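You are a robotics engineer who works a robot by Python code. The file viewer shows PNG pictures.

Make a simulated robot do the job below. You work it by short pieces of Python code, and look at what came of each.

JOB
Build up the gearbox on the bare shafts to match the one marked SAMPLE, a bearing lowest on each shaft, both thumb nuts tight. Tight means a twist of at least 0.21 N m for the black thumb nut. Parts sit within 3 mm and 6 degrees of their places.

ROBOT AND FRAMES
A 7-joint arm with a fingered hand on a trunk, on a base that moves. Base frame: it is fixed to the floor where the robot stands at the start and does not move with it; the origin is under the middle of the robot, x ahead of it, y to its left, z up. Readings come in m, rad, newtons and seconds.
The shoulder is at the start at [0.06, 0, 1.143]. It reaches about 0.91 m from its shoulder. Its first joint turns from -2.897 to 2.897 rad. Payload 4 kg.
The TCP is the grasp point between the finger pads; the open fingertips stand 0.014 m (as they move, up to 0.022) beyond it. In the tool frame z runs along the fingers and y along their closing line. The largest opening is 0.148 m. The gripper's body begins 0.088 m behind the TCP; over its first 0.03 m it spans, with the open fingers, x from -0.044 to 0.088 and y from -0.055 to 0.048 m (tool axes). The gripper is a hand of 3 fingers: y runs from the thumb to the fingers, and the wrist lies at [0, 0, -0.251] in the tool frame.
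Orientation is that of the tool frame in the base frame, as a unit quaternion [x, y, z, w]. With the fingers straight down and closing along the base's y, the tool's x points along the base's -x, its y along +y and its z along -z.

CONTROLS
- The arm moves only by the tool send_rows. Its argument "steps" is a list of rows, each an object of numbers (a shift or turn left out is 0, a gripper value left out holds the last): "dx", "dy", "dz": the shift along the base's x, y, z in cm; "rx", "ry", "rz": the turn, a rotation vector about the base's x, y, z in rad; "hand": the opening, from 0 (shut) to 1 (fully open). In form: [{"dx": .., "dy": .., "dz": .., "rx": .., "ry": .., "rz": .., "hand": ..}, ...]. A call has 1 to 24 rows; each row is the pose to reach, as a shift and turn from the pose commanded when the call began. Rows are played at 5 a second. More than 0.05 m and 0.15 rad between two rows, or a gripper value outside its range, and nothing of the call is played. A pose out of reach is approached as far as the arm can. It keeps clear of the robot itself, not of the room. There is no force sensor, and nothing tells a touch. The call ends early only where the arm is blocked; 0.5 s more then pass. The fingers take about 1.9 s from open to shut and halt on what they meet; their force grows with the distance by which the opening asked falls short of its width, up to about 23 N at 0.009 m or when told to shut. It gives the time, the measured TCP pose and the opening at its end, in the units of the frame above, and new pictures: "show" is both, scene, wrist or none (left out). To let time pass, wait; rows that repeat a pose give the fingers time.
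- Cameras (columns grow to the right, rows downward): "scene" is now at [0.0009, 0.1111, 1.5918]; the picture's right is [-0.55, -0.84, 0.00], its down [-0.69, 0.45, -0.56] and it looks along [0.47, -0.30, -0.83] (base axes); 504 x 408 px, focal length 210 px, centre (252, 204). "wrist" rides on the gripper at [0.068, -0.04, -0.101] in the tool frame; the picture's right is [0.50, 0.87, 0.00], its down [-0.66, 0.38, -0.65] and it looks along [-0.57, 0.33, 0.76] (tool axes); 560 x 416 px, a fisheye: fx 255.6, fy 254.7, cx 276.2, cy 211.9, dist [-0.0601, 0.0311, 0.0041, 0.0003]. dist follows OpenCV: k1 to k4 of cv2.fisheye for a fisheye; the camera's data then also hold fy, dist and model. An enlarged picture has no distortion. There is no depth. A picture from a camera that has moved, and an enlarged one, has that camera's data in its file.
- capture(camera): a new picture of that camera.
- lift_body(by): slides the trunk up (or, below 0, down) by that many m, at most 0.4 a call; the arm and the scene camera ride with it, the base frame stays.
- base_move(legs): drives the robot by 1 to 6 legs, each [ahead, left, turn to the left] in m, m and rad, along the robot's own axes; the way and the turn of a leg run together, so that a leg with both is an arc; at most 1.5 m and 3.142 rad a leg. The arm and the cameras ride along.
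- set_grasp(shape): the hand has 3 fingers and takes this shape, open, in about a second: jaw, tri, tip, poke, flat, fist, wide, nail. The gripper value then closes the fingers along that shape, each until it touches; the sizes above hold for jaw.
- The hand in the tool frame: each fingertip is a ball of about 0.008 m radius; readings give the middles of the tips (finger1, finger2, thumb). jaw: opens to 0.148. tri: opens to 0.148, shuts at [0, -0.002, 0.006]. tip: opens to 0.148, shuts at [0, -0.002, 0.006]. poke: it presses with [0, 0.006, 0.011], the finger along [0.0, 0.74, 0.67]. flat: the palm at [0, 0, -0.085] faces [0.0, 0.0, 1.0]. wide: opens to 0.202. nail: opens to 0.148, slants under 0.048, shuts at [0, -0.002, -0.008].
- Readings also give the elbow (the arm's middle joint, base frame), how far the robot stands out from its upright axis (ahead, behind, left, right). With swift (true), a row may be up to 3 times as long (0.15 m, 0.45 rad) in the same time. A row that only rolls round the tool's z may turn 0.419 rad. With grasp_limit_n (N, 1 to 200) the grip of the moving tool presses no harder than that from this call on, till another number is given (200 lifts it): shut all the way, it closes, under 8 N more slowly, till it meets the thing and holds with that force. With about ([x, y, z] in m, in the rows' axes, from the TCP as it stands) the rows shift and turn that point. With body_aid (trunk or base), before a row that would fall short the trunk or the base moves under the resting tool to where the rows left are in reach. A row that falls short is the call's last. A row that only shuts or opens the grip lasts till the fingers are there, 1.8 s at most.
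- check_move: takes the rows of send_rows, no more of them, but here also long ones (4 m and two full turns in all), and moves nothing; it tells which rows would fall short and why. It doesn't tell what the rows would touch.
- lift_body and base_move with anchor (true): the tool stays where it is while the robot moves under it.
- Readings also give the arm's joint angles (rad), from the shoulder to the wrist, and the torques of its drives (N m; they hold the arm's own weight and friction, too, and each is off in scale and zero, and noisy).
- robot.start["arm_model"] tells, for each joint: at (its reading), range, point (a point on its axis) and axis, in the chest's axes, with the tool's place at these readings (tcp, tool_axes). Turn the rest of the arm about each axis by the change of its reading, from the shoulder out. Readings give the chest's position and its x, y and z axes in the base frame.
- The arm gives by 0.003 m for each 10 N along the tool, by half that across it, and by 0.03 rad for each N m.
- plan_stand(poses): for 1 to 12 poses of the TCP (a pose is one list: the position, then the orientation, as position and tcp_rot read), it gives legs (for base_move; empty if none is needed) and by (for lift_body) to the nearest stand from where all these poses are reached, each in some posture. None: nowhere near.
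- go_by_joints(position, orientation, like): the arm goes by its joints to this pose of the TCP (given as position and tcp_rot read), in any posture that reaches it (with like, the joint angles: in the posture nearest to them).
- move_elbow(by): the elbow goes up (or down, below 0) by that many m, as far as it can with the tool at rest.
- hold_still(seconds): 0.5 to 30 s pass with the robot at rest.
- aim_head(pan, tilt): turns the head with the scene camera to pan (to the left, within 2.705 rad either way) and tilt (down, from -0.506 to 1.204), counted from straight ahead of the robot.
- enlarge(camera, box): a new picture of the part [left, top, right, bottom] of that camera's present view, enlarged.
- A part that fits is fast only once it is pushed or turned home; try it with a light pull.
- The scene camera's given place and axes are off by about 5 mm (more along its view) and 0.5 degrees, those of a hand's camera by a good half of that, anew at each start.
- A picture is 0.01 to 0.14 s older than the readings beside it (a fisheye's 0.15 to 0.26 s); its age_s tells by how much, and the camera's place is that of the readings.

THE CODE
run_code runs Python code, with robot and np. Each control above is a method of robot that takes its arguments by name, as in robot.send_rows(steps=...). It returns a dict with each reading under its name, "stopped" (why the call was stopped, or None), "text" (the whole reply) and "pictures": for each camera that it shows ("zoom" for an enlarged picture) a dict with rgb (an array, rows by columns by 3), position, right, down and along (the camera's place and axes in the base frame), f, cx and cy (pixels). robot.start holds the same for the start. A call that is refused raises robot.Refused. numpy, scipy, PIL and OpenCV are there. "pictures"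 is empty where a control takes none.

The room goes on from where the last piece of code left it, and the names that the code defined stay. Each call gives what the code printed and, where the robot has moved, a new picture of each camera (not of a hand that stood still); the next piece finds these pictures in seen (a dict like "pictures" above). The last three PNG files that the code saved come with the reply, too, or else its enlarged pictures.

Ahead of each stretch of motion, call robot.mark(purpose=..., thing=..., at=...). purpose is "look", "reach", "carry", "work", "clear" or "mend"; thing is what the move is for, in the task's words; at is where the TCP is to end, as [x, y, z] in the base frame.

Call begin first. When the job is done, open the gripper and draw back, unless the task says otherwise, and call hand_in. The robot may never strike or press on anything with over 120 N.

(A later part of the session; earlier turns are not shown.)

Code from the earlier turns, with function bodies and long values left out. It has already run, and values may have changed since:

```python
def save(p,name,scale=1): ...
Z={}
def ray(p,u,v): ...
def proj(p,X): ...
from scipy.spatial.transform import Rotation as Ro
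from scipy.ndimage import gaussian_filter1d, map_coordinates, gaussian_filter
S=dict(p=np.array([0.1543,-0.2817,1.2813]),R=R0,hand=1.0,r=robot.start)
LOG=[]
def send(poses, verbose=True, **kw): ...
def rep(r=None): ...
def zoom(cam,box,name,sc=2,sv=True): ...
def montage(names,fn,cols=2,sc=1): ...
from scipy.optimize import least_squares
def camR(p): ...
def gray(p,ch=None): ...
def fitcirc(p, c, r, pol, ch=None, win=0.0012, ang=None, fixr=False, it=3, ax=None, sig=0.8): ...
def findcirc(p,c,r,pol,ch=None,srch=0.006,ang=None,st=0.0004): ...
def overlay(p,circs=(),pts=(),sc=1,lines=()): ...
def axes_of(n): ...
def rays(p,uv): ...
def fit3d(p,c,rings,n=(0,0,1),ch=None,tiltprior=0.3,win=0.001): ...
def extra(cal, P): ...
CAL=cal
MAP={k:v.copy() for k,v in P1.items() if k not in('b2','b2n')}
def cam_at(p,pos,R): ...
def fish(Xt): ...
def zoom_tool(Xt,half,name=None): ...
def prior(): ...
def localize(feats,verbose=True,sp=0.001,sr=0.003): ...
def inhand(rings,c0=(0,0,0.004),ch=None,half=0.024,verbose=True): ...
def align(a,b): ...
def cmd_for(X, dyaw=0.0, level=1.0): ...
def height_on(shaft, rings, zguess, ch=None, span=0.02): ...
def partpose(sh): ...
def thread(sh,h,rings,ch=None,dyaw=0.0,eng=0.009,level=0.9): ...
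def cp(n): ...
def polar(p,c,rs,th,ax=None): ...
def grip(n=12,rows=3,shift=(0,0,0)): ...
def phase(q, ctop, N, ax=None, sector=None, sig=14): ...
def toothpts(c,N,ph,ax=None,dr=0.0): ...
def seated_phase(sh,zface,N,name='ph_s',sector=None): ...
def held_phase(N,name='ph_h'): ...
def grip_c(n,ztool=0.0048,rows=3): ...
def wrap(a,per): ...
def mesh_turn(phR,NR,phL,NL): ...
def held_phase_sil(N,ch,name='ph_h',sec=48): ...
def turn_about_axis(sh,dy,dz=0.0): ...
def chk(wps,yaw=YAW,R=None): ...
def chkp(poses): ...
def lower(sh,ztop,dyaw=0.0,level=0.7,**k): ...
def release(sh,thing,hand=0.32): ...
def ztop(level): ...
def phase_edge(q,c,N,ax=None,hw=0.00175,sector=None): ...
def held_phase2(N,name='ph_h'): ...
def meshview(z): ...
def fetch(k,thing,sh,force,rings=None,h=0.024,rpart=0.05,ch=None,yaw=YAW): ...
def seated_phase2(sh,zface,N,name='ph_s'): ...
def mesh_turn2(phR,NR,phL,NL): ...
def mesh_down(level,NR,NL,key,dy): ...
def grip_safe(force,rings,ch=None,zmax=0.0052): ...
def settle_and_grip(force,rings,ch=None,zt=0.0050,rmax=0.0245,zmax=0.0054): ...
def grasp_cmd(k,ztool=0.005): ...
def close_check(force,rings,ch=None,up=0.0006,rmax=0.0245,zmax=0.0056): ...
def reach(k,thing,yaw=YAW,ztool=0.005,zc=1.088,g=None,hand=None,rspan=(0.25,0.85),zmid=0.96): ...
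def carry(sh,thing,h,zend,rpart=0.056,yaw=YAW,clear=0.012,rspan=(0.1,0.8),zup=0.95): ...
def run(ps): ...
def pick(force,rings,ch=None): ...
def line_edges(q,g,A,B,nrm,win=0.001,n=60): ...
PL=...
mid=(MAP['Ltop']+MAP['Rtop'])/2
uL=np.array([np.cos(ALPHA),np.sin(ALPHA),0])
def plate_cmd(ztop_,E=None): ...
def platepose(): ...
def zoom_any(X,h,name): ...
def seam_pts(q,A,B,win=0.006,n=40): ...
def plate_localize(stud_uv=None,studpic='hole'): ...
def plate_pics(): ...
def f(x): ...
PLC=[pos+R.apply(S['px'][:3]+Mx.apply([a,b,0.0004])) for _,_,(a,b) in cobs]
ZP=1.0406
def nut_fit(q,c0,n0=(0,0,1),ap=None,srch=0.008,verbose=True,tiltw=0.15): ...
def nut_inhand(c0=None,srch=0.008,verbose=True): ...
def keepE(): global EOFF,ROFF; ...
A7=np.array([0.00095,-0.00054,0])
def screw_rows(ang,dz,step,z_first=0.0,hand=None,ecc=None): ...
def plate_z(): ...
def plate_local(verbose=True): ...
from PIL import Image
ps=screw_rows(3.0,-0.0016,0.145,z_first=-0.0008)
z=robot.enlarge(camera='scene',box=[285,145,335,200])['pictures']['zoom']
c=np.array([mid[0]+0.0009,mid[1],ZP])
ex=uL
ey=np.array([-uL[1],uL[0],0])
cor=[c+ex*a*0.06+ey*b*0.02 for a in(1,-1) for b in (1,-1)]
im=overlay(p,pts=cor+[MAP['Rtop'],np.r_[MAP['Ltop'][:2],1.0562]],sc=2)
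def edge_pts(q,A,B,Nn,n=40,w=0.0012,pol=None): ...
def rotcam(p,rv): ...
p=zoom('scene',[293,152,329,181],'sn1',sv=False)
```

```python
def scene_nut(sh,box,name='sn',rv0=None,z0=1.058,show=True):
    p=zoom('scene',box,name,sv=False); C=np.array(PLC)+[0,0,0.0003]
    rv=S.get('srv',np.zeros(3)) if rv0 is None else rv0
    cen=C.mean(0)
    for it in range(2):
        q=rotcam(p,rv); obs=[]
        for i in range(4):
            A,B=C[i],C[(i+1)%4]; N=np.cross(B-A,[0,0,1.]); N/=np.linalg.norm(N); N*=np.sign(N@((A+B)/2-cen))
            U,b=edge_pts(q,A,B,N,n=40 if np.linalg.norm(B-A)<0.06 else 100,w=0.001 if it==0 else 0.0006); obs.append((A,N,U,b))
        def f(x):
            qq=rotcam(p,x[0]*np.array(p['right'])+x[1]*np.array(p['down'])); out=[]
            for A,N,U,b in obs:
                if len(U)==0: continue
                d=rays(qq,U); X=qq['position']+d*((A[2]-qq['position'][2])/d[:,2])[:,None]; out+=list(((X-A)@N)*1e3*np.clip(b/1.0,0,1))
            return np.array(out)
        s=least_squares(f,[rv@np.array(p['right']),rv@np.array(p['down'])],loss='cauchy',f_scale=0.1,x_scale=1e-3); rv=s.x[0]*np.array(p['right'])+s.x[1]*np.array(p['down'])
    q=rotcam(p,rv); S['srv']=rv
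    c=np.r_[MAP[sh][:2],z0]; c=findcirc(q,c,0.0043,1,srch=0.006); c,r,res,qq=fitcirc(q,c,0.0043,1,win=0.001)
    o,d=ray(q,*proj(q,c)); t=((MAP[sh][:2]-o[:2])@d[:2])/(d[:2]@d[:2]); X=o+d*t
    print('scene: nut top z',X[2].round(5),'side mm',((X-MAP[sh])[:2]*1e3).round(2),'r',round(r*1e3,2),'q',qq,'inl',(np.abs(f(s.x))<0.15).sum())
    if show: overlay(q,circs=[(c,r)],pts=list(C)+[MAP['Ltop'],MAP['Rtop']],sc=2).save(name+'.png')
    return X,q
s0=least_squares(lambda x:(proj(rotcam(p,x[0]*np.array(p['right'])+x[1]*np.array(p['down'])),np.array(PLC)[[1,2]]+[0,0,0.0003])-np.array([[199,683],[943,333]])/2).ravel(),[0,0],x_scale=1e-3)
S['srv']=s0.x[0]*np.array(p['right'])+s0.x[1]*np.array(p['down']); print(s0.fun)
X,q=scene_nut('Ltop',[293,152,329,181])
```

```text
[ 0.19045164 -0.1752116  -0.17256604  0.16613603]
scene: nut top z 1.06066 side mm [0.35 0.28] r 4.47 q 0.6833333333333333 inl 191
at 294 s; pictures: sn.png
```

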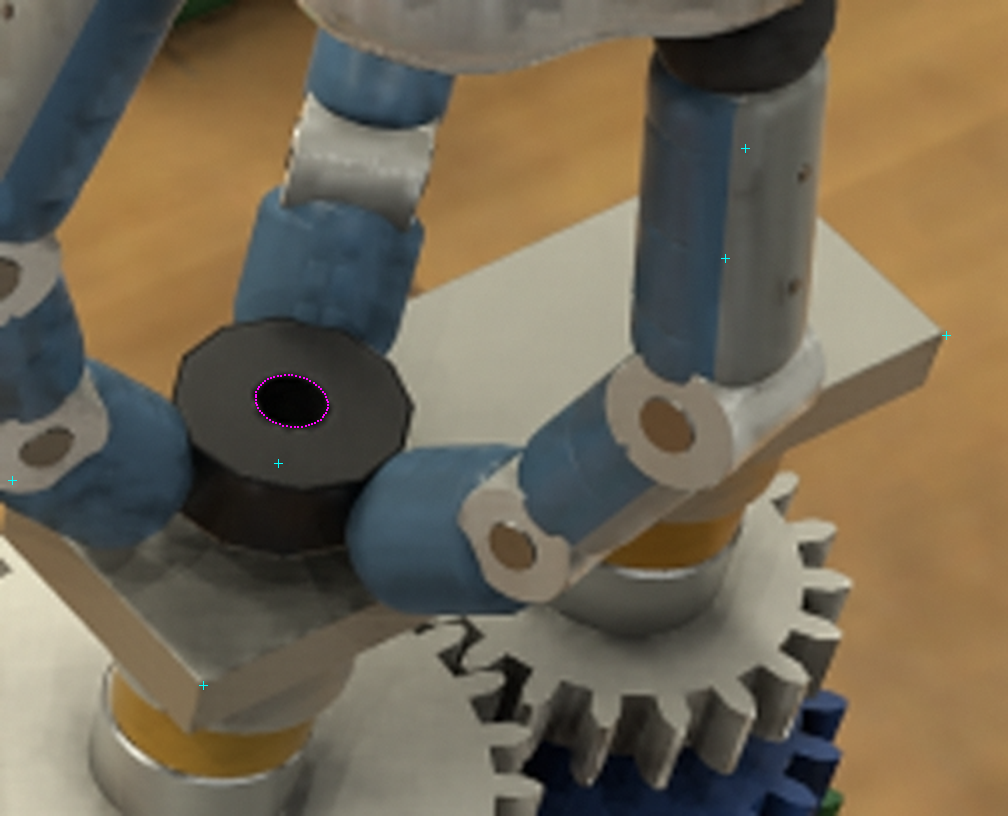

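```python
print([l for l in S['r']['text'].split('\n') if 'allow' in l], S['p'])
def rows_of(poses):
    rows=[]
    for p,R,h in poses:
        d=(np.array(p)-S['p'])*100; rv=(R*S['R'].inv()).as_rotvec()
        row=dict(dx=float(d[0]),dy=float(d[1]),dz=float(d[2]),rx=float(rv[0]),ry=float(rv[1]),rz=float(rv[2]))
        if h is not None: row['hand']=float(h)
        rows.append(row)
    return rows
ECC=np.array([0.0,0.0011,0])-A7
ps=[(S['p'],S['R'],0.30)]+screw_rows(-11*np.pi/6,0.003,0.40,hand=0.30,ecc=ECC); print(len(ps))
print(robot.check_move(steps=rows_of(ps))['text'])
```

```text
["joints allow a turn about the tool's z of: [0.873, -6.109]"] [ 0.41096005 -0.37205047  1.06032604]
17
would fall short: row 10, 11, 12, 13, 14, 15, 16 (row 10: joint 6, 7 at its end (1 is at the shoulder); short by 0.001 m and 2.112 rad; another posture of the arm reaches the last pose; with body_aid the robot looks for a place from which the rows are in reach)
fingertips at the last pose, as now bent (base frame): [[0.39, -0.365, 1.058], [0.425, -0.358, 1.059], [0.412, -0.389, 1.057]]
at 294 s; pictures: scene, wrist
```

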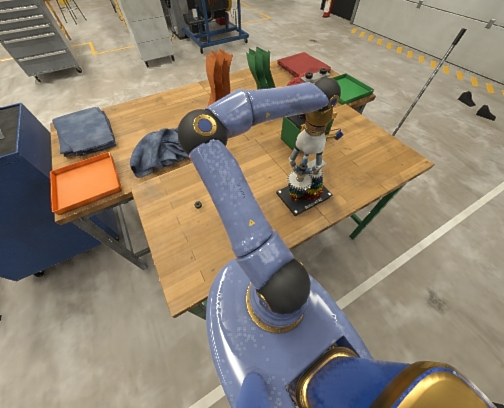

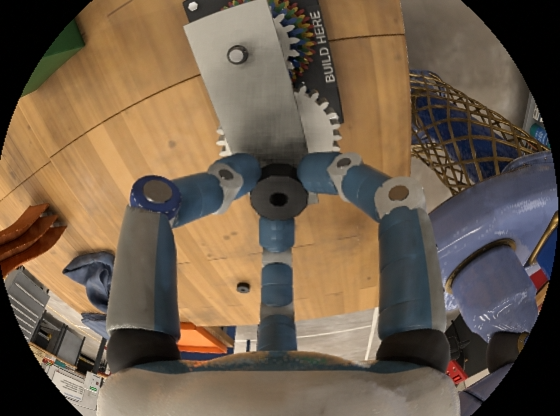

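```python
def rows_of(poses):
    rows=[]; prev=np.zeros(3)
    for p,R,h in poses:
        d=(np.array(p)-S['p'])*100; rv=(R*S['R'].inv()).as_rotvec(); a=np.linalg.norm(rv)
        if a>1e-6:
            c=[rv/a*(a+2*np.pi*k) for k in(-2,-1,0,1)]; rv=min(c,key=lambda v:np.linalg.norm(v-prev))
        prev=rv
        row=dict(dx=float(d[0]),dy=float(d[1]),dz=float(d[2]),rx=float(rv[0]),ry=float(rv[1]),rz=float(rv[2]))
        if h is not None: row['hand']=float(np.clip(h,0,1))
        rows.append(row)
    return rows
def send(poses,verbose=True,**kw):
    r=robot.send_rows(steps=rows_of(poses),**kw)
    S['p']=np.array(poses[-1][0],float); S['R']=poses[-1][1]
    if poses[-1][2] is not None: S['hand']=poses[-1][2]
    S['r']=r; LOG.append({k:v for k,v in r.items() if k!='pictures'})
    if verbose or r['stopped']: rep(r)
    if r['stopped']: raise RuntimeError('stopped: '+str(r['stopped'])+' '+r['text'])
    return r
print([round(r['rz'],2) for r in rows_of(ps)])
print(robot.check_move(steps=rows_of(ps))['text'])
```

```text
[0.0, 0.19, 0.58, 0.96, 1.34, 1.73, 2.11, 2.5, 2.88, 3.26, 3.65, 4.03, 4.42, 4.8, 5.18, 5.57, 5.76]
every row is in reach
fingertips at the last pose, as now bent (base frame): [[0.39, -0.365, 1.058], [0.425, -0.358, 1.059], [0.412, -0.389, 1.057]]
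at 294 s; pictures: scene, wrist
```

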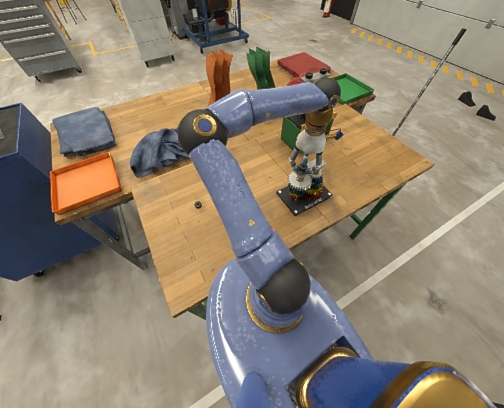

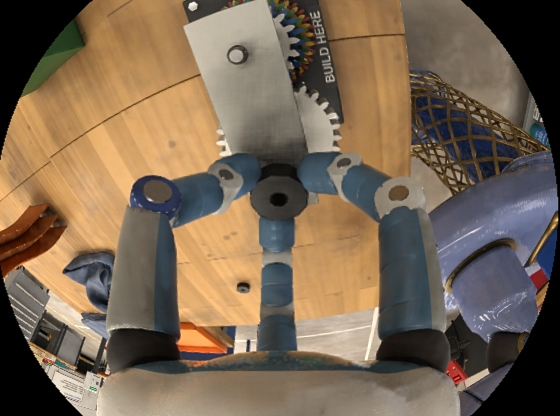

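```python
robot.mark(purpose='work',thing='thumb nut',at=[0.409,-0.367,1.063])
ps=[(S['p'],S['R'],0.32)]+screw_rows(-11*np.pi/6,0.0015,0.30,z_first=0.0017,hand=0.32,ecc=ECC); print(len(ps))
try:
    r=send(ps); print('plain ok')
except robot.Refused as e:
    print('refused',e)
    r=send(ps,swift=True)
im=nut_inhand(np.array([0,0.001,0.0025]),srch=0.005); im.save('nut1.png')
X,q=scene_nut('Ltop',[293,152,329,181])
print([l for l in S['r']['text'].split('\n') if 'allow' in l], S['p'])
```

```text
22
t 300.0 pos [0.4099, -0.3715, 1.0635] err mm [-0.1  0.5 -0. ] rot err mrad [-4.4 -0.3  4.7] w 0.0479 stop None
  tips [[0.0269, 0.016, 0.0047], [-0.0274, 0.0161, 0.0066], [0.0001, -0.0323, 0.0057]] q [0.469, 0.321, -0.469, 1.836, 0.178, 1.021, -2.766] tau [0.15, -11.43, -0.97, -6.99, 0.03, -0.17, 0.09] chest [0.0697, -0.0499, 1.1419]
plain ok
nut [-1.53  2.19  3.59] tilt [ 0.72 -0.23] phase 29.8 res 0.019 n 108
scene: nut top z 1.06214 side mm [-0.05 -0.04] r 4.02 q 0.5416666666666666 inl 274
["joints allow a turn about the tool's z of: [6.283, -0.349]"] [ 0.40998244 -0.37196846  1.06352604]
at 300 s; pictures: scene, wrist, nut1.png, sn.png
```

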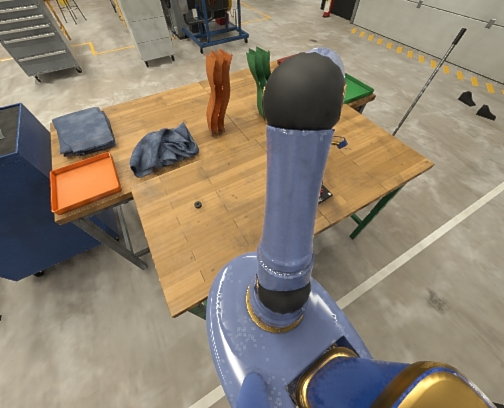

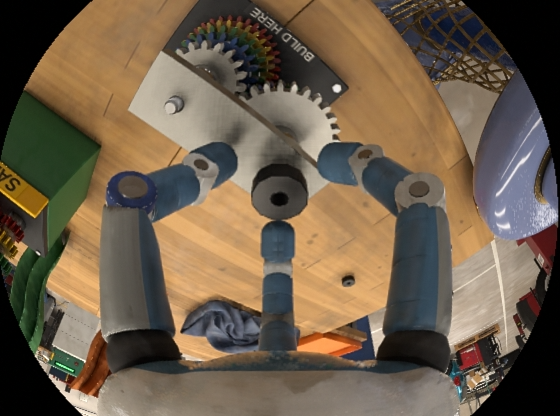

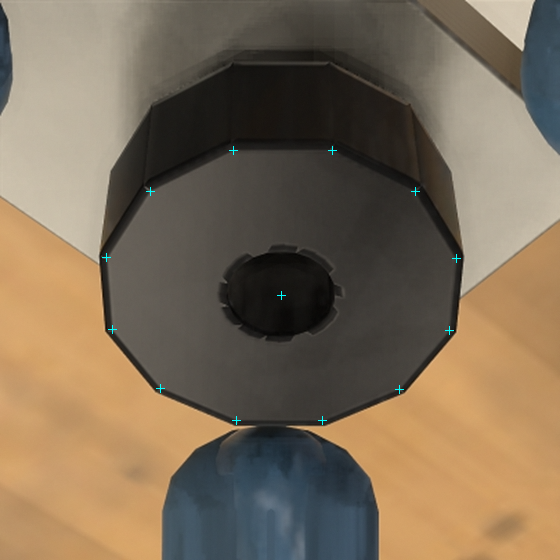

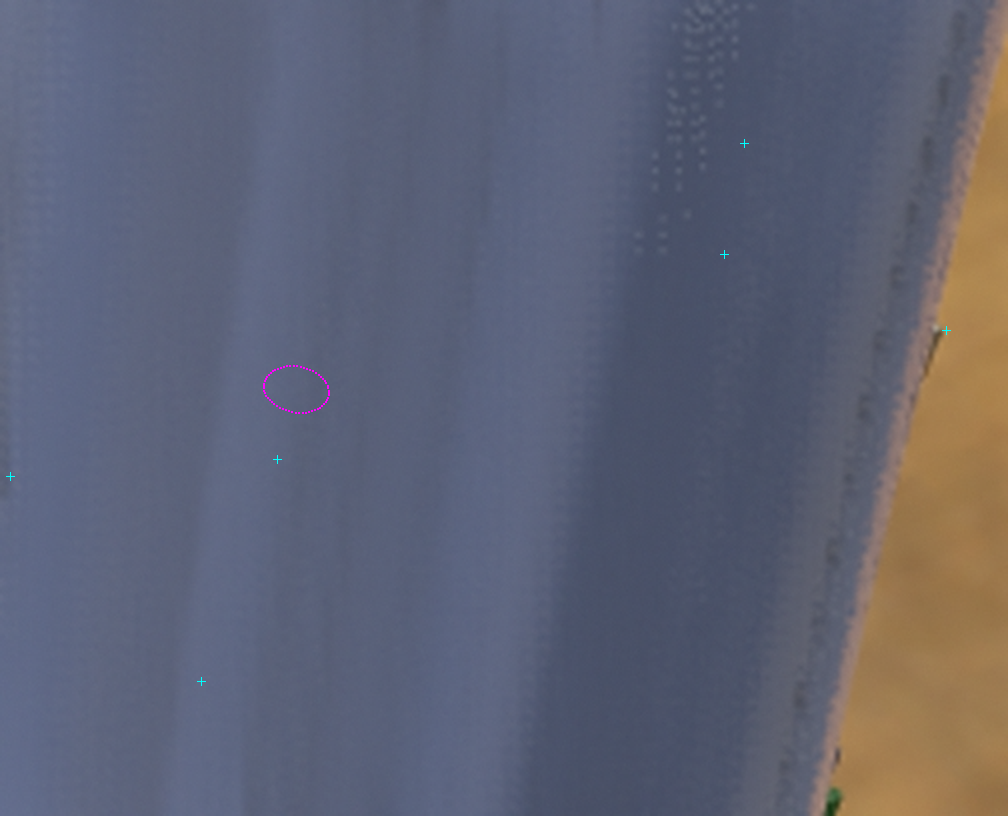

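```python
S['srv']=s0.x[0]*np.array(p['right'])+s0.x[1]*np.array(p['down'])
localize(['Rtop','bolt1','bolt2','bolt3']); partpose('Ltop')
def nut_on_axis(sh):
    q=cam_at(Z['inhand'],*S['act']); c=S['act'][0]+S['act'][1].apply(S['c']); o=q['position']; d=c-o
    t=((MAP[sh][:2]-o[:2])@d[:2])/(d[:2]@d[:2]); X=o+d*t; print('on axis: z',X[2].round(5),'side',((X-MAP[sh])[:2]*1e3).round(2),'tool',(S['act'][1].inv().apply(X-S['act'][0])*1e3).round(2)); return X
nut_on_axis('Ltop')
pos,R=S['act']; ims=[]
for i,X in enumerate([PLC[2],PLC[3],MAP['Rtop'],PLC[1]]):
    pp=zoom_tool(R.inv().apply(X-pos),0.02,'pe%d'%i); ims.append(overlay(cam_at(pp,pos,R),pts=[c+[0,0,0.0003] for c in PLC]+[MAP['Rtop']]))
montage(ims,'m.png')
```

```text
Rtop 0.08; bolt2 1.03; bolt3 3.16; 
 actual-cmd mm [-2.71  3.36  1.04] mrad [ -6.3 -13.7 -18.5] sd [0.59 0.23 0.86 2.31 4.55 3.04]
part top - axis mm [-0.6   1.05] z 1.061 tilt [-0.67  0.43]
on axis: z 1.06125 side [-0.75  0.92] tool [-1.36  2.09  3.34]
at 300 s; pictures: m.png
```

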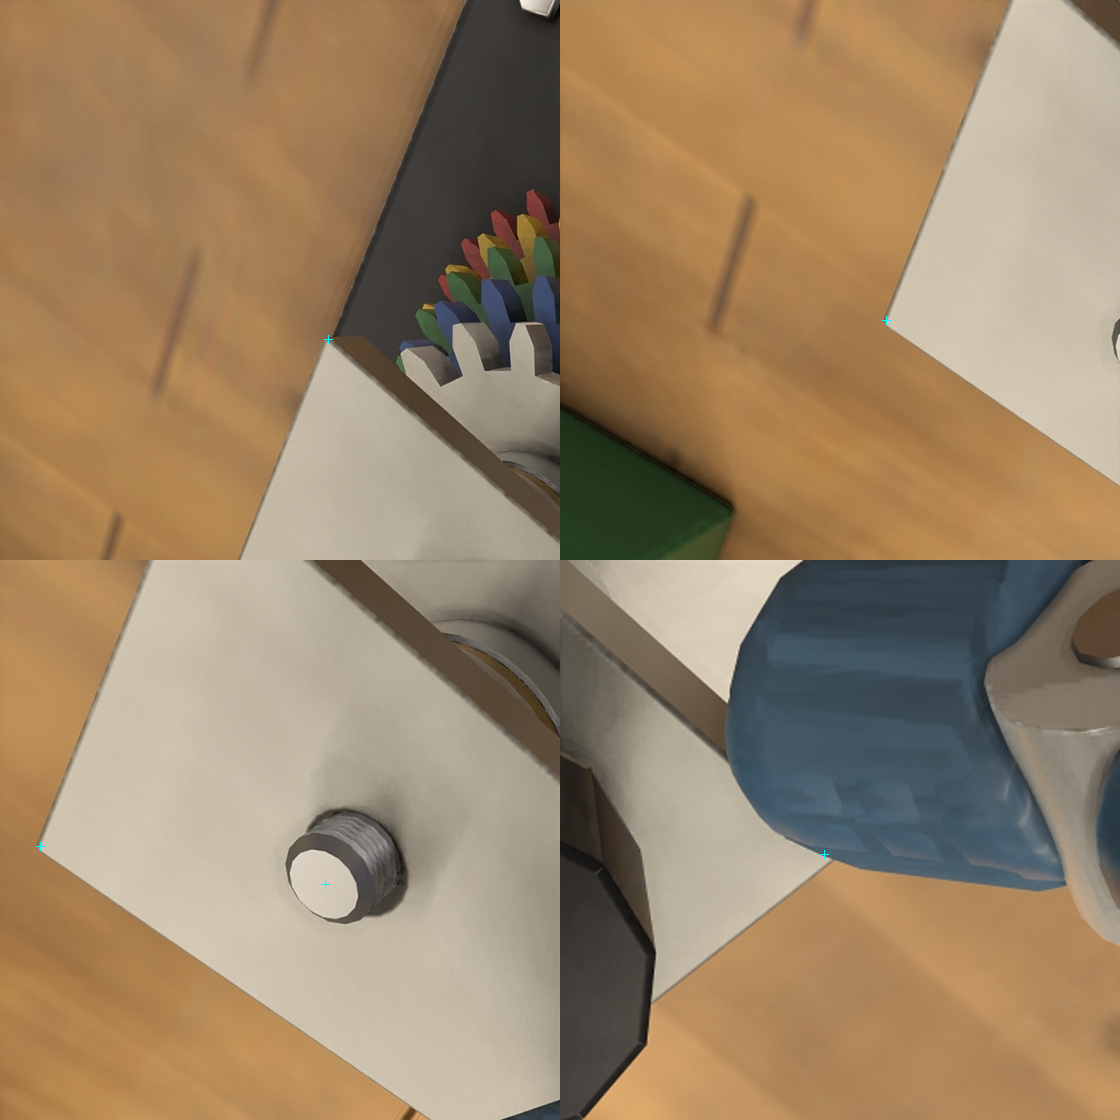

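```python
robot.mark(purpose='work',thing='thumb nut',at=[0.409,-0.367,1.061])
p0=S['p'].copy(); p1=p0+np.array([0.0007,0.0011,-0.0005]); S['p']=p1
ps=[(p1,S['R'],0.32),(p1,S['R'],0.0)]+screw_rows(11*np.pi/6,-0.0012,0.30,hand=0.0,ecc=ECC); S['p']=p0; print(len(ps))
START=(p1.copy(),S['R'])
r=send(ps,grasp_limit_n=12)
im=nut_inhand(np.array([0,0.001,0.0025]),srch=0.004); im.save('nut1.png')
X,q=scene_nut('Ltop',[293,152,329,181],z0=1.0595)
print([l for l in S['r']['text'].split('\n') if 'allow' in l], S['p'])
```

```text
23
t 305.8 pos [0.4104, -0.3703, 1.0612] err mm [-1.3  0.7 -0.6] rot err mrad [-2.2 -2.3 -0.8] w 0.0233 stop None
  tips [[0.0183, 0.0088, 0.0048], [-0.0183, 0.0103, 0.0067], [0.0002, -0.0178, 0.0057]] q [-0.136, 1.002, -1.621, 1.834, 1.018, 1.48, 2.325] tau [0.04, -13.1, -6.42, -5.19, 0.12, 0.07, 0.08] chest [0.0697, -0.0501, 1.142]
nut [-0.71  1.7   2.94] tilt [0.65 0.02] phase 27.5 res 0.011 n 91
scene: nut top z 1.05952 side mm [0.5 0.4] r 4.57 q 0.65 inl 191
["joints allow a turn about the tool's z of: [0.873, -6.109]"] [ 0.41166005 -0.37095047  1.06182604]
at 306 s; pictures: scene, wrist, nut1.png, sn.png
```

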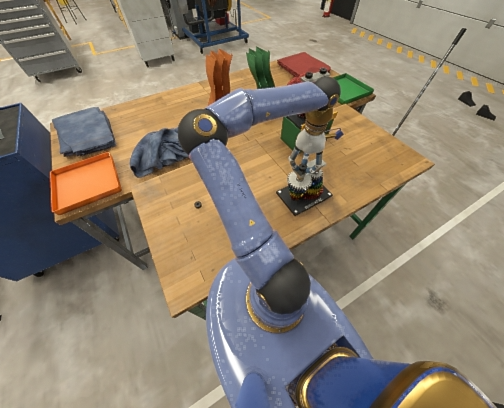

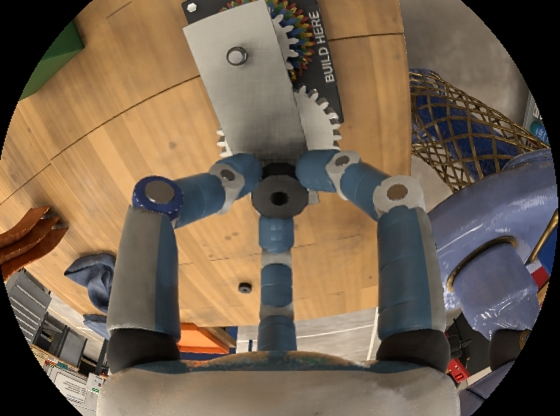

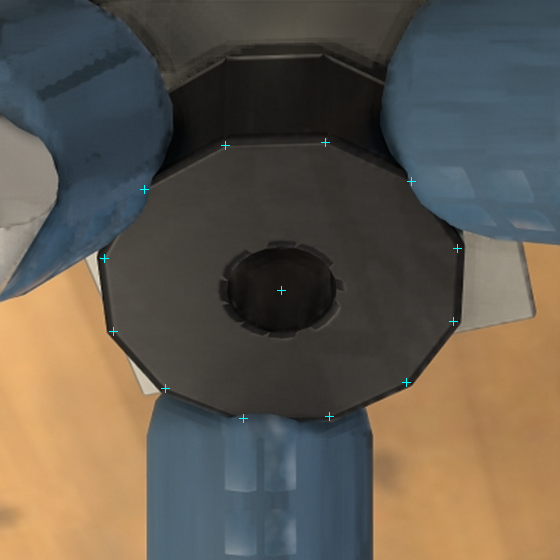

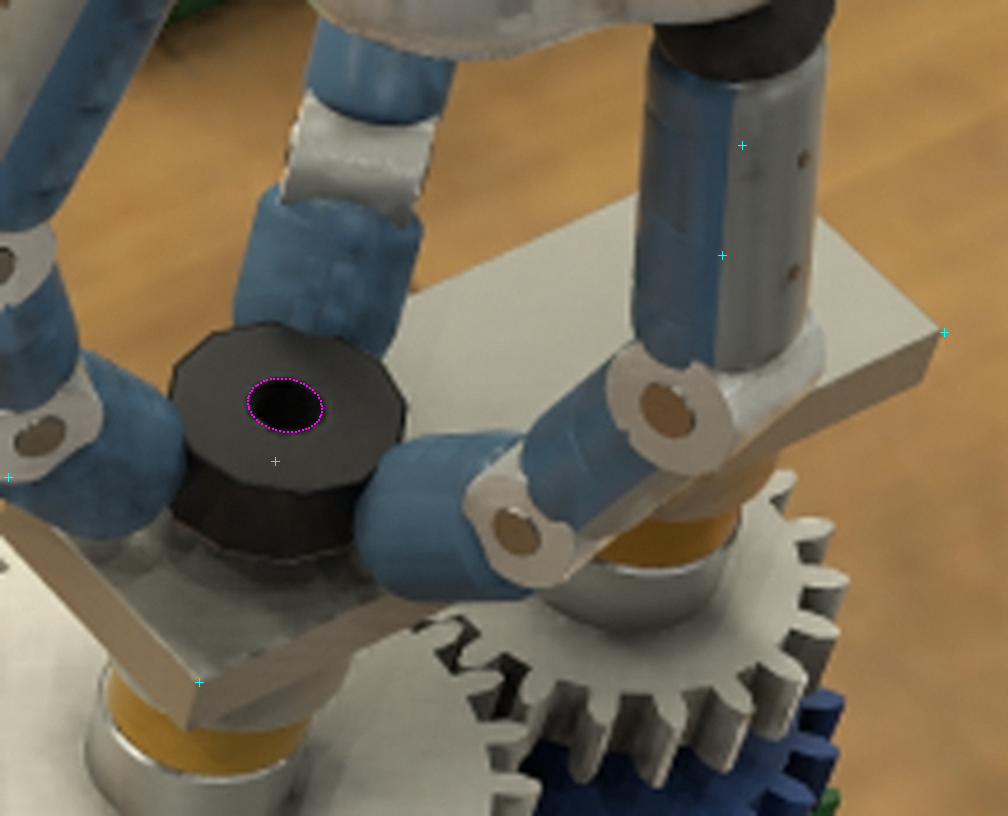

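```python
def stroke(sh,ang=11*np.pi/6,back=11*np.pi/6,shift=(0,0,0),n=12,step=0.36,stepb=0.38,box=[293,152,329,181],z0=1.058,look=True):
    robot.mark(purpose='work',thing='thumb nut',at=[*MAP[sh][:2],float(S['p'][2]-0.001)])
    ps=screw_rows(-back,0.0,stepb,hand=0.32,ecc=ECC); m=len(ps)
    ps=[(p+np.array(shift)*min(1,(i+1)/(m*0.7)),R,h) for i,(p,R,h) in enumerate(ps)]
    ps=[(S['p'],S['R'],0.32)]+ps+[(ps[-1][0],ps[-1][1],0.0)]
    send(ps,grasp_limit_n=n)
    send(screw_rows(ang,-ang*0.00125/(2*np.pi),step,hand=0.0,ecc=ECC))
    if look:
        im=nut_inhand(np.array([0,0.001,0.0025]),srch=0.004); im.save('nut1.png')
        if box: scene_nut(sh,box,z0=z0)
    print(S['p'])
stroke('Ltop',shift=(-0.0003,0.0002,-0.0003),z0=1.0584)
```

```text
t 312.5 pos [0.4087, -0.3704, 1.0609] err mm [-1.7  0.3 -0.6] rot err mrad [-4.5  1.7 -3.3] w 0.0265 stop None
  tips [[0.0174, 0.0107, 0.0051], [-0.0193, 0.0112, 0.0056], [-0.0005, -0.0189, 0.0043]] q [0.436, 0.323, -0.504, 1.845, 0.19, 1.016, -2.768] tau [0.58, -11.02, -1.14, -7.1, -0.13, 0.0, 0.05] chest [0.0689, -0.0489, 1.1418]
t 316.3 pos [0.4125, -0.3703, 1.0609] err mm [1.1 0.5 0.5] rot err mrad [-7.1 -6.2  5.5] w 0.0247 stop None
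  tips [[0.0174, 0.0107, 0.0051], [-0.0178, 0.0106, 0.0062], [0.0, -0.0189, 0.0064]] q [-0.141, 1.007, -1.625, 1.841, 1.023, 1.477, 2.316] tau [0.34, -12.81, -5.48, -5.1, 0.06, 0.07, 0.08] chest [0.0697, -0.0492, 1.1428]
nut [-0.62  1.25  3.06] tilt [0.54 0.21] phase 26.8 res 0.008 n 87
scene: nut top z 1.05838 side mm [0.41 0.33] r 4.53 q 0.5583333333333333 inl 194
[ 0.41136005 -0.37075047  1.0603802 ]
at 316 s; pictures: scene, wrist, nut1.png, sn.png
```

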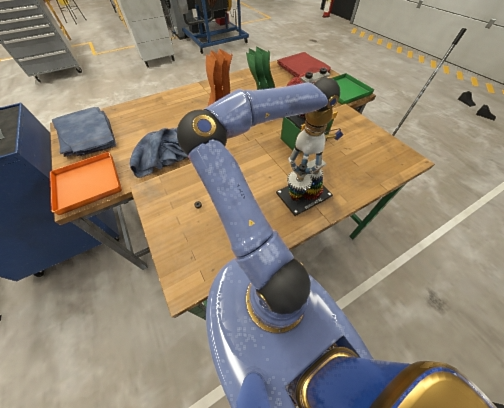

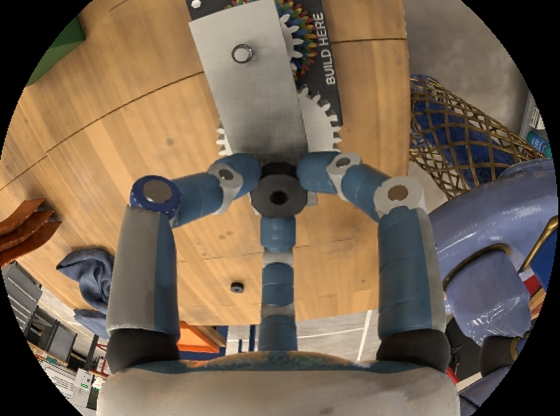

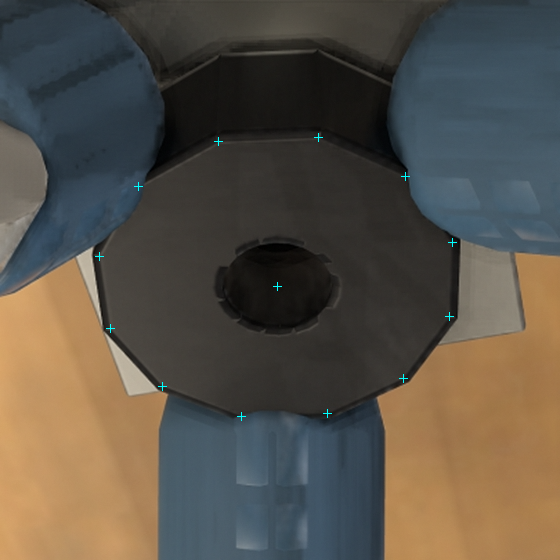

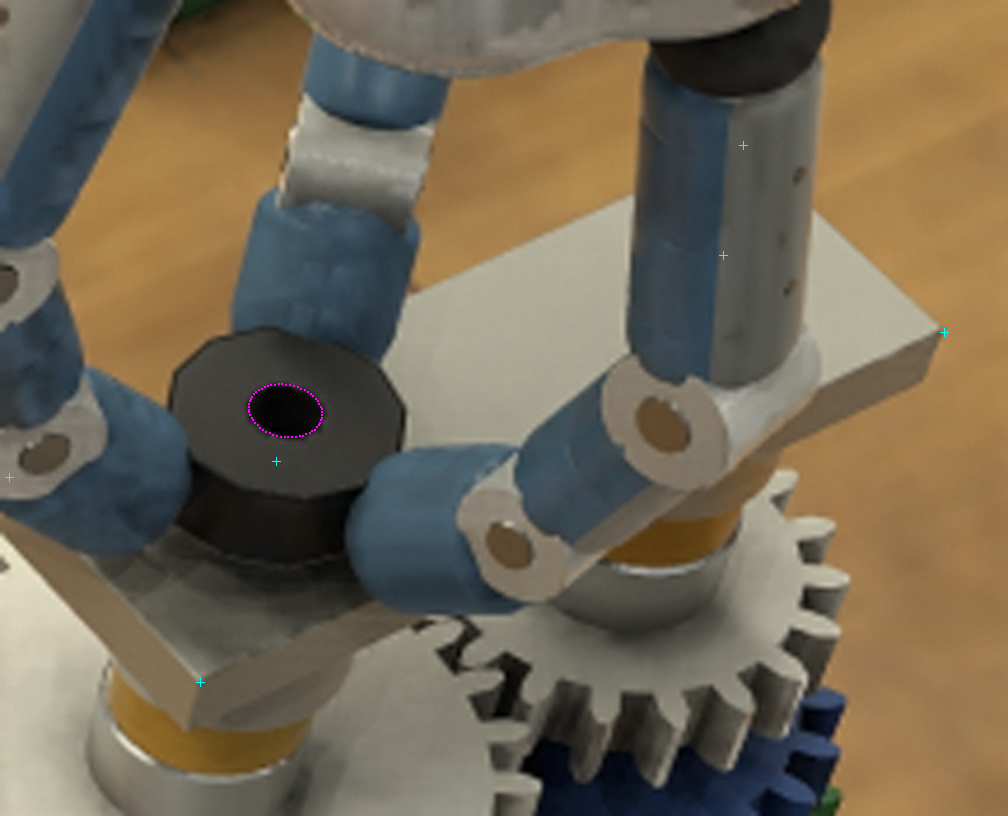

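```python
stroke('Ltop',back=11*np.pi/6+0.04,ang=11*np.pi/6,shift=(0,0,0),z0=1.0572)
```

```text
t 322.8 pos [0.4084, -0.3701, 1.0605] err mm [-2.1  0.6  0.1] rot err mrad [-2.5 -0.3  2.9] w 0.0231 stop None
  tips [[0.0166, 0.0105, 0.006], [-0.0194, 0.0106, 0.0056], [0.0, -0.0189, 0.0064]] q [0.475, 0.319, -0.461, 1.845, 0.178, 1.012, -2.803] tau [0.38, -11.33, -0.6, -6.79, 0.03, -0.03, 0.02] chest [0.0697, -0.0494, 1.1428]
t 326.6 pos [0.4098, -0.3704, 1.0582] err mm [-1.6  0.3 -1. ] rot err mrad [-4.8 -1.4 -0.3] w 0.023 stop None
  tips [[0.0166, 0.0105, 0.006], [-0.0195, 0.0097, 0.0057], [0.0005, -0.0178, 0.0066]] q [-0.141, 0.997, -1.614, 1.843, 1.014, 1.464, 2.285] tau [-0.12, -12.14, -5.57, -4.6, 0.22, 0.18, 0.06] chest [0.0695, -0.0493, 1.1428]
nut [-0.79  0.98  3.28] tilt [0.43 0.14] phase 28.8 res 0.005 n 86
scene: nut top z 1.05732 side mm [0.45 0.36] r 4.48 q 0.7583333333333333 inl 201
[ 0.41143437 -0.37073555  1.05923437]
at 327 s; pictures: scene, wrist, nut1.png, sn.png
```

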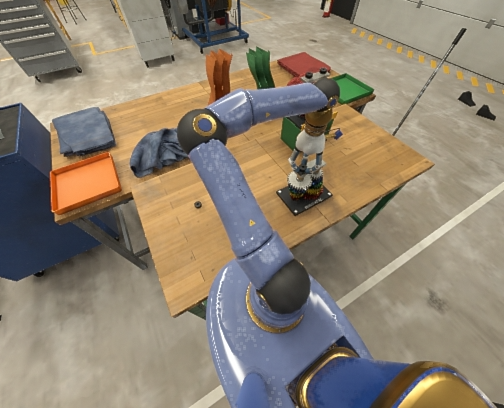

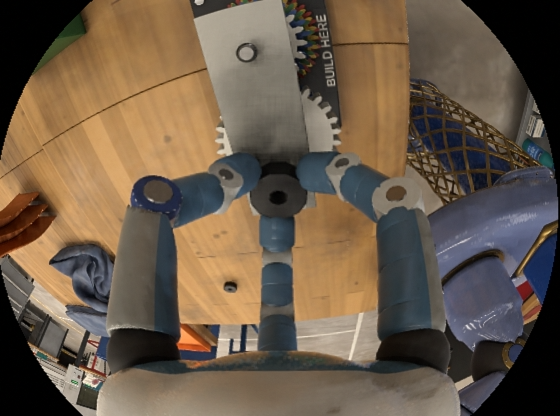

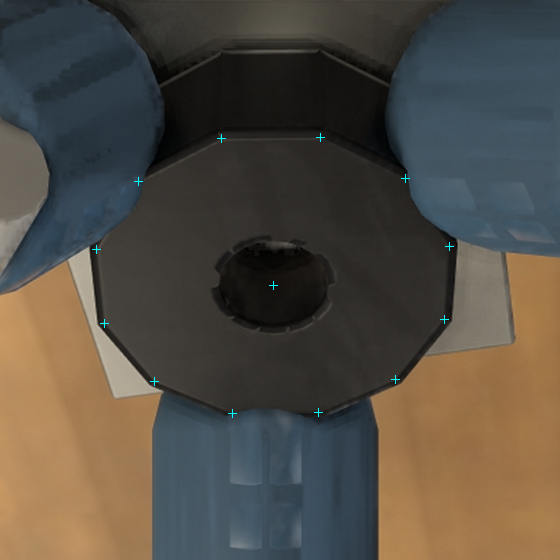

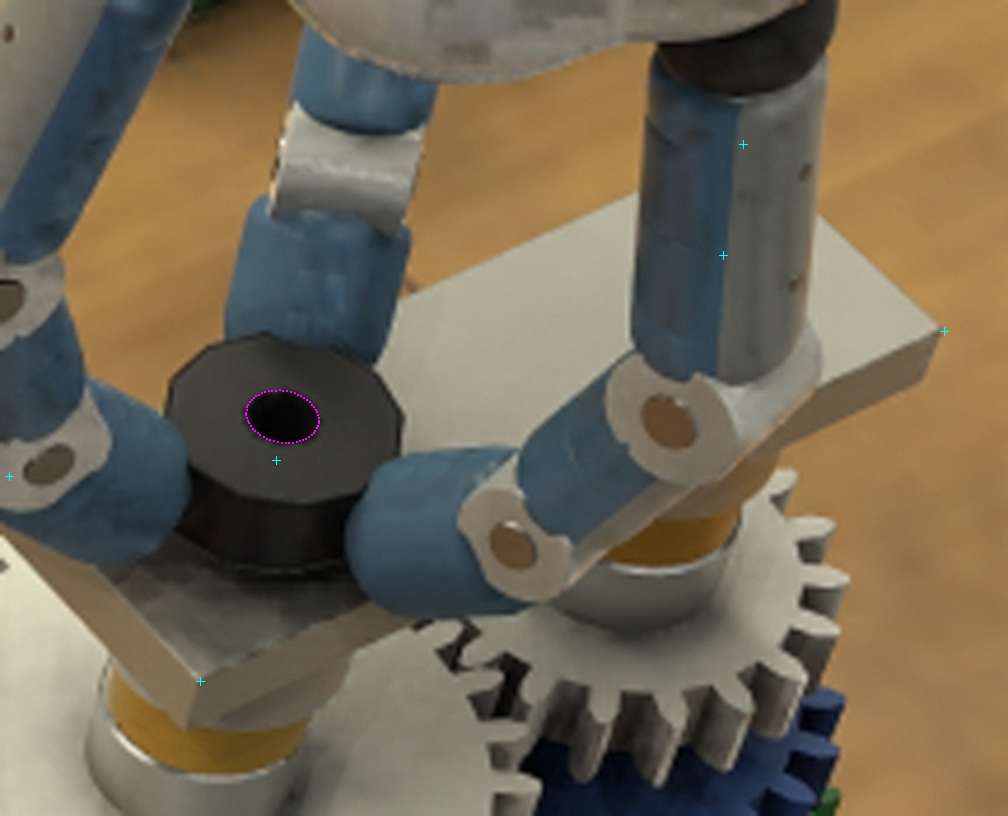

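```python
stroke('Ltop',back=11*np.pi/6+0.02,ang=2.0,shift=(-0.0004,0,0.0),n=18,step=0.28,box=None)
```

```text
t 333.0 pos [0.4087, -0.3707, 1.0606] err mm [-1.4  0.   1.4] rot err mrad [-2.9  1.6 -1. ] w 0.0232 stop None
  tips [[0.0159, 0.0103, 0.0054], [-0.0194, 0.0106, 0.0055], [0.0006, -0.0193, 0.0059]] q [0.466, 0.325, -0.471, 1.848, 0.182, 1.009, -2.824] tau [0.64, -11.19, -1.23, -6.98, -0.16, 0.01, 0.05] chest [0.0688, -0.0495, 1.1433]
t 335.3 pos [0.4087, -0.367, 1.0583] err mm [-0.5  0.6 -0.5] rot err mrad [-2.9  5.6  5.5] w 0.0237 stop None
  tips [[0.0172, 0.0098, 0.0047], [-0.0178, 0.0114, 0.0059], [0.0001, -0.018, 0.0056]] q [0.145, 0.396, -0.859, 1.862, 0.339, 1.028, -0.956] tau [1.24, -10.53, -2.21, -6.66, -0.37, -0.02, 0.05] chest [0.0703, -0.0501, 1.1418]
nut [-0.98  1.54  2.89] tilt [1.25 0.02] phase 28.1 res 0.015 n 85
[ 0.40919285 -0.36764312  1.05883648]
at 335 s; pictures: scene, wrist, nut1.png
```

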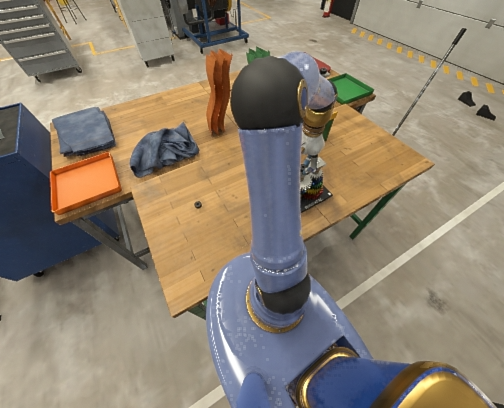

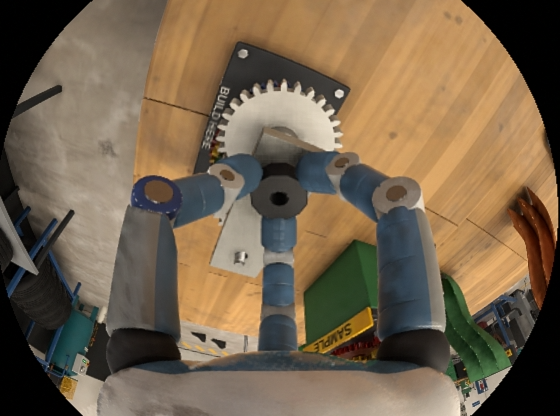

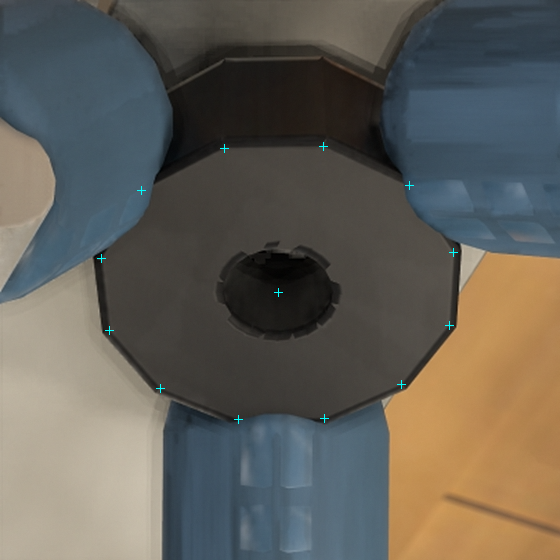

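```python
localize(['Rtop','bolt2','bolt3'],sp=0.002,sr=0.006); partpose('Ltop'); nut_on_axis('Ltop')
pos,R=S['act']; ims=[]
for i,X in enumerate([PLC[0],PLC[1],MAP['Rtop'],np.r_[MAP['Ltop'][:2],1.045]]):
    pp=zoom_tool(R.inv().apply(X-pos),0.02,'pe%d'%i); ims.append(overlay(cam_at(pp,pos,R),pts=[c+[0,0,0.0003] for c in PLC]+[MAP['Rtop']]))
montage(ims,'m.png')
```

```text
bolt2 0.08; bolt3 0.07; 
 actual-cmd mm [-1.75  1.38 -1.38] mrad [-7.3  0.  10.7] sd [1.06 1.02 0.7  5.6  5.65 2.5 ]
part top - axis mm [-0.32 -0.3 ] z 1.0546 tilt [-0.33 -0.19]
on axis: z 1.05481 side [-0.38 -0.14] tool [-0.84  1.45  2.67]
at 335 s; pictures: m.png
```

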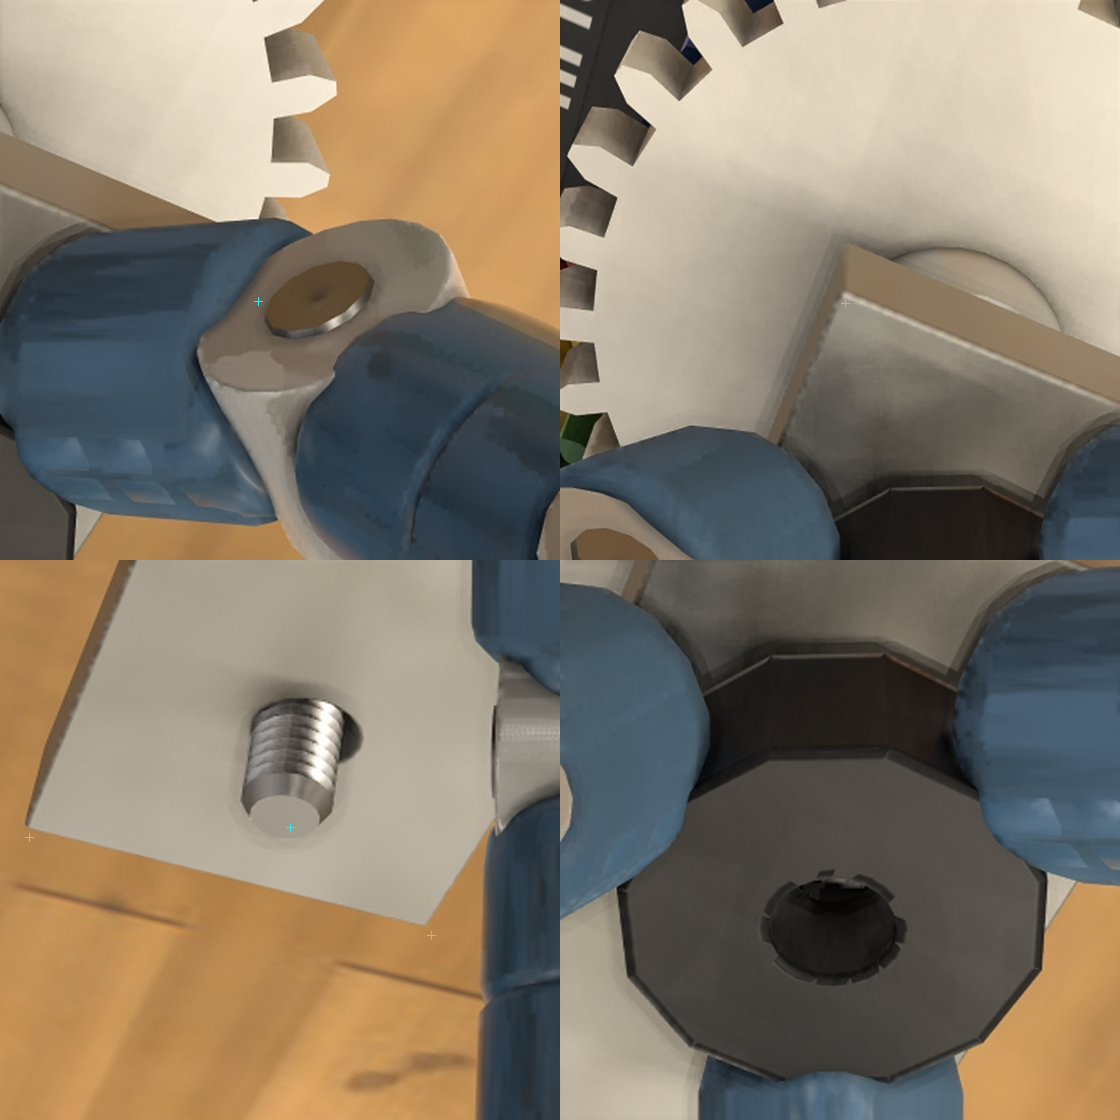

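```python
def turn(ang,step=0.25,dz=None,**kw):
    send(screw_rows(ang,-ang*0.00125/(2*np.pi) if dz is None else dz,step,hand=0.0,ecc=ECC),**kw)
    im=nut_inhand(np.array([0,0.001,0.0025]),srch=0.004); im.save('nut1.png'); return im
turn(1.5,dz=0.0)
```

```text
t 337.6 pos [0.4106, -0.3659, 1.0587] err mm [-1.2  1.5 -0.1] rot err mrad [ 6.9  1.  10.9] w 0.0238 stop None
  tips [[0.0186, 0.0082, 0.0041], [-0.0176, 0.012, 0.0046], [0.0001, -0.018, 0.0056]] q [-0.063, 0.59, -1.21, 1.84, 0.595, 1.154, 0.325] tau [0.63, -11.6, -4.21, -7.06, 0.06, -0.01, 0.24] chest [0.0704, -0.0503, 1.1416]
nut [0.23 1.52 3.12] tilt [ 0.86 -0.12] phase 19.9 res 0.009 n 64
at 338 s; pictures: scene, wrist, nut1.png
```

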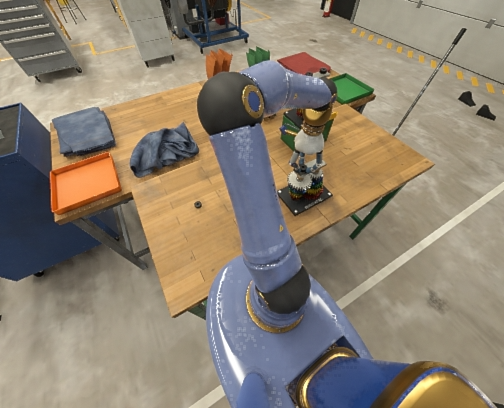

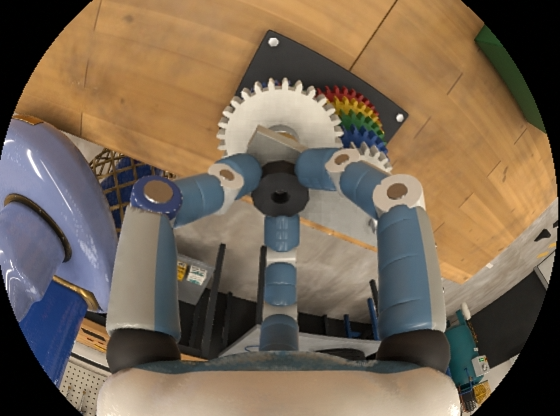

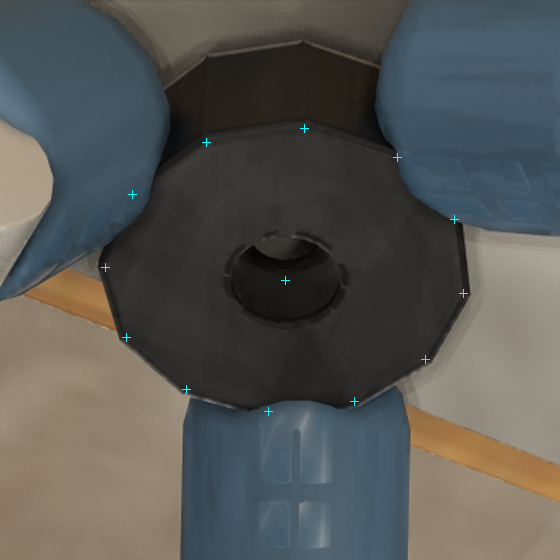

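```python
def taus(n=8):
    T=[]
    for i in range(n):
        r=robot.capture(camera='wrist'); 
        if 'joint torques' in r: T.append(r['joint torques'])
    return np.array(T)
r=robot.capture(camera='wrist'); print([k for k in r if k!='pictures']); T=taus(); print(T[:,-1] if len(T) else None)
print([ (l['t'],l['joint torques'][-1]) for l in LOG[-40:]])
print(np.mean([l['joint torques'][-1] for l in LOG[:-1]]),np.std([l['joint torques'][-1] for l in LOG[:-1]]))
```

```text
['stopped', 'text', 'taken']
None
[(223.8, 0.08), (228.3, 0.11), (230.0, 0.04), (231.3, 0.06), (235.4, 0.02), (237.3, 0.04), (241.6, 0.1), (243.3, 0.05), (244.6, 0.07), (247.8, 0.03), (248.6, 0.03), (251.3, 0.04), (252.8, 0.04), (253.9, 0.03), (255.3, 0.06), (257.3, 0.03), (260.5, 0.03), (262.0, 0.02), (266.6, 0.09), (267.6, 0.08), (268.7, 0.07), (269.9, 0.1), (271.3, 0.03), (275.0, 0.09), (276.2, 0.03), (278.4, 0.06), (282.1, 0.09), (283.5, 0.0), (284.8, 0.09), (289.4, 0.04), (294.2, 0.09), (300.0, 0.09), (305.8, 0.08), (312.5, 0.05), (316.3, 0.08), (322.8, 0.02), (326.6, 0.06), (333.0, 0.05), (335.3, 0.05), (337.6, 0.24)]
0.050279720279720275 0.028894407616875416
at 338 s; pictures: none, as the robot has not moved
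```

```python
ims=[Image.open('nut1.png').copy()]
ims.append(turn(0.2,step=0.07,dz=0.0,grasp_limit_n=30)); montage(ims,'m.png')
```

```text
t 338.9 pos [0.4111, -0.366, 1.0586] err mm [-0.9  1.6 -0.2] rot err mrad [ 7.6 -2.1 13.6] w 0.0235 stop None
  tips [[0.0186, 0.0082, 0.0041], [-0.0176, 0.012, 0.0046], [0.0001, -0.018, 0.0056]] q [-0.082, 0.632, -1.262, 1.836, 0.648, 1.183, 0.48] tau [0.29, -11.7, -4.46, -6.91, 0.31, -0.07, 0.35] chest [0.0703, -0.0503, 1.1417]
nut [0.08 1.5  2.98] tilt [0.87 0.08] phase 19.6 res 0.013 n 65
at 339 s; pictures: scene, wrist, nut1.png, m.png
```

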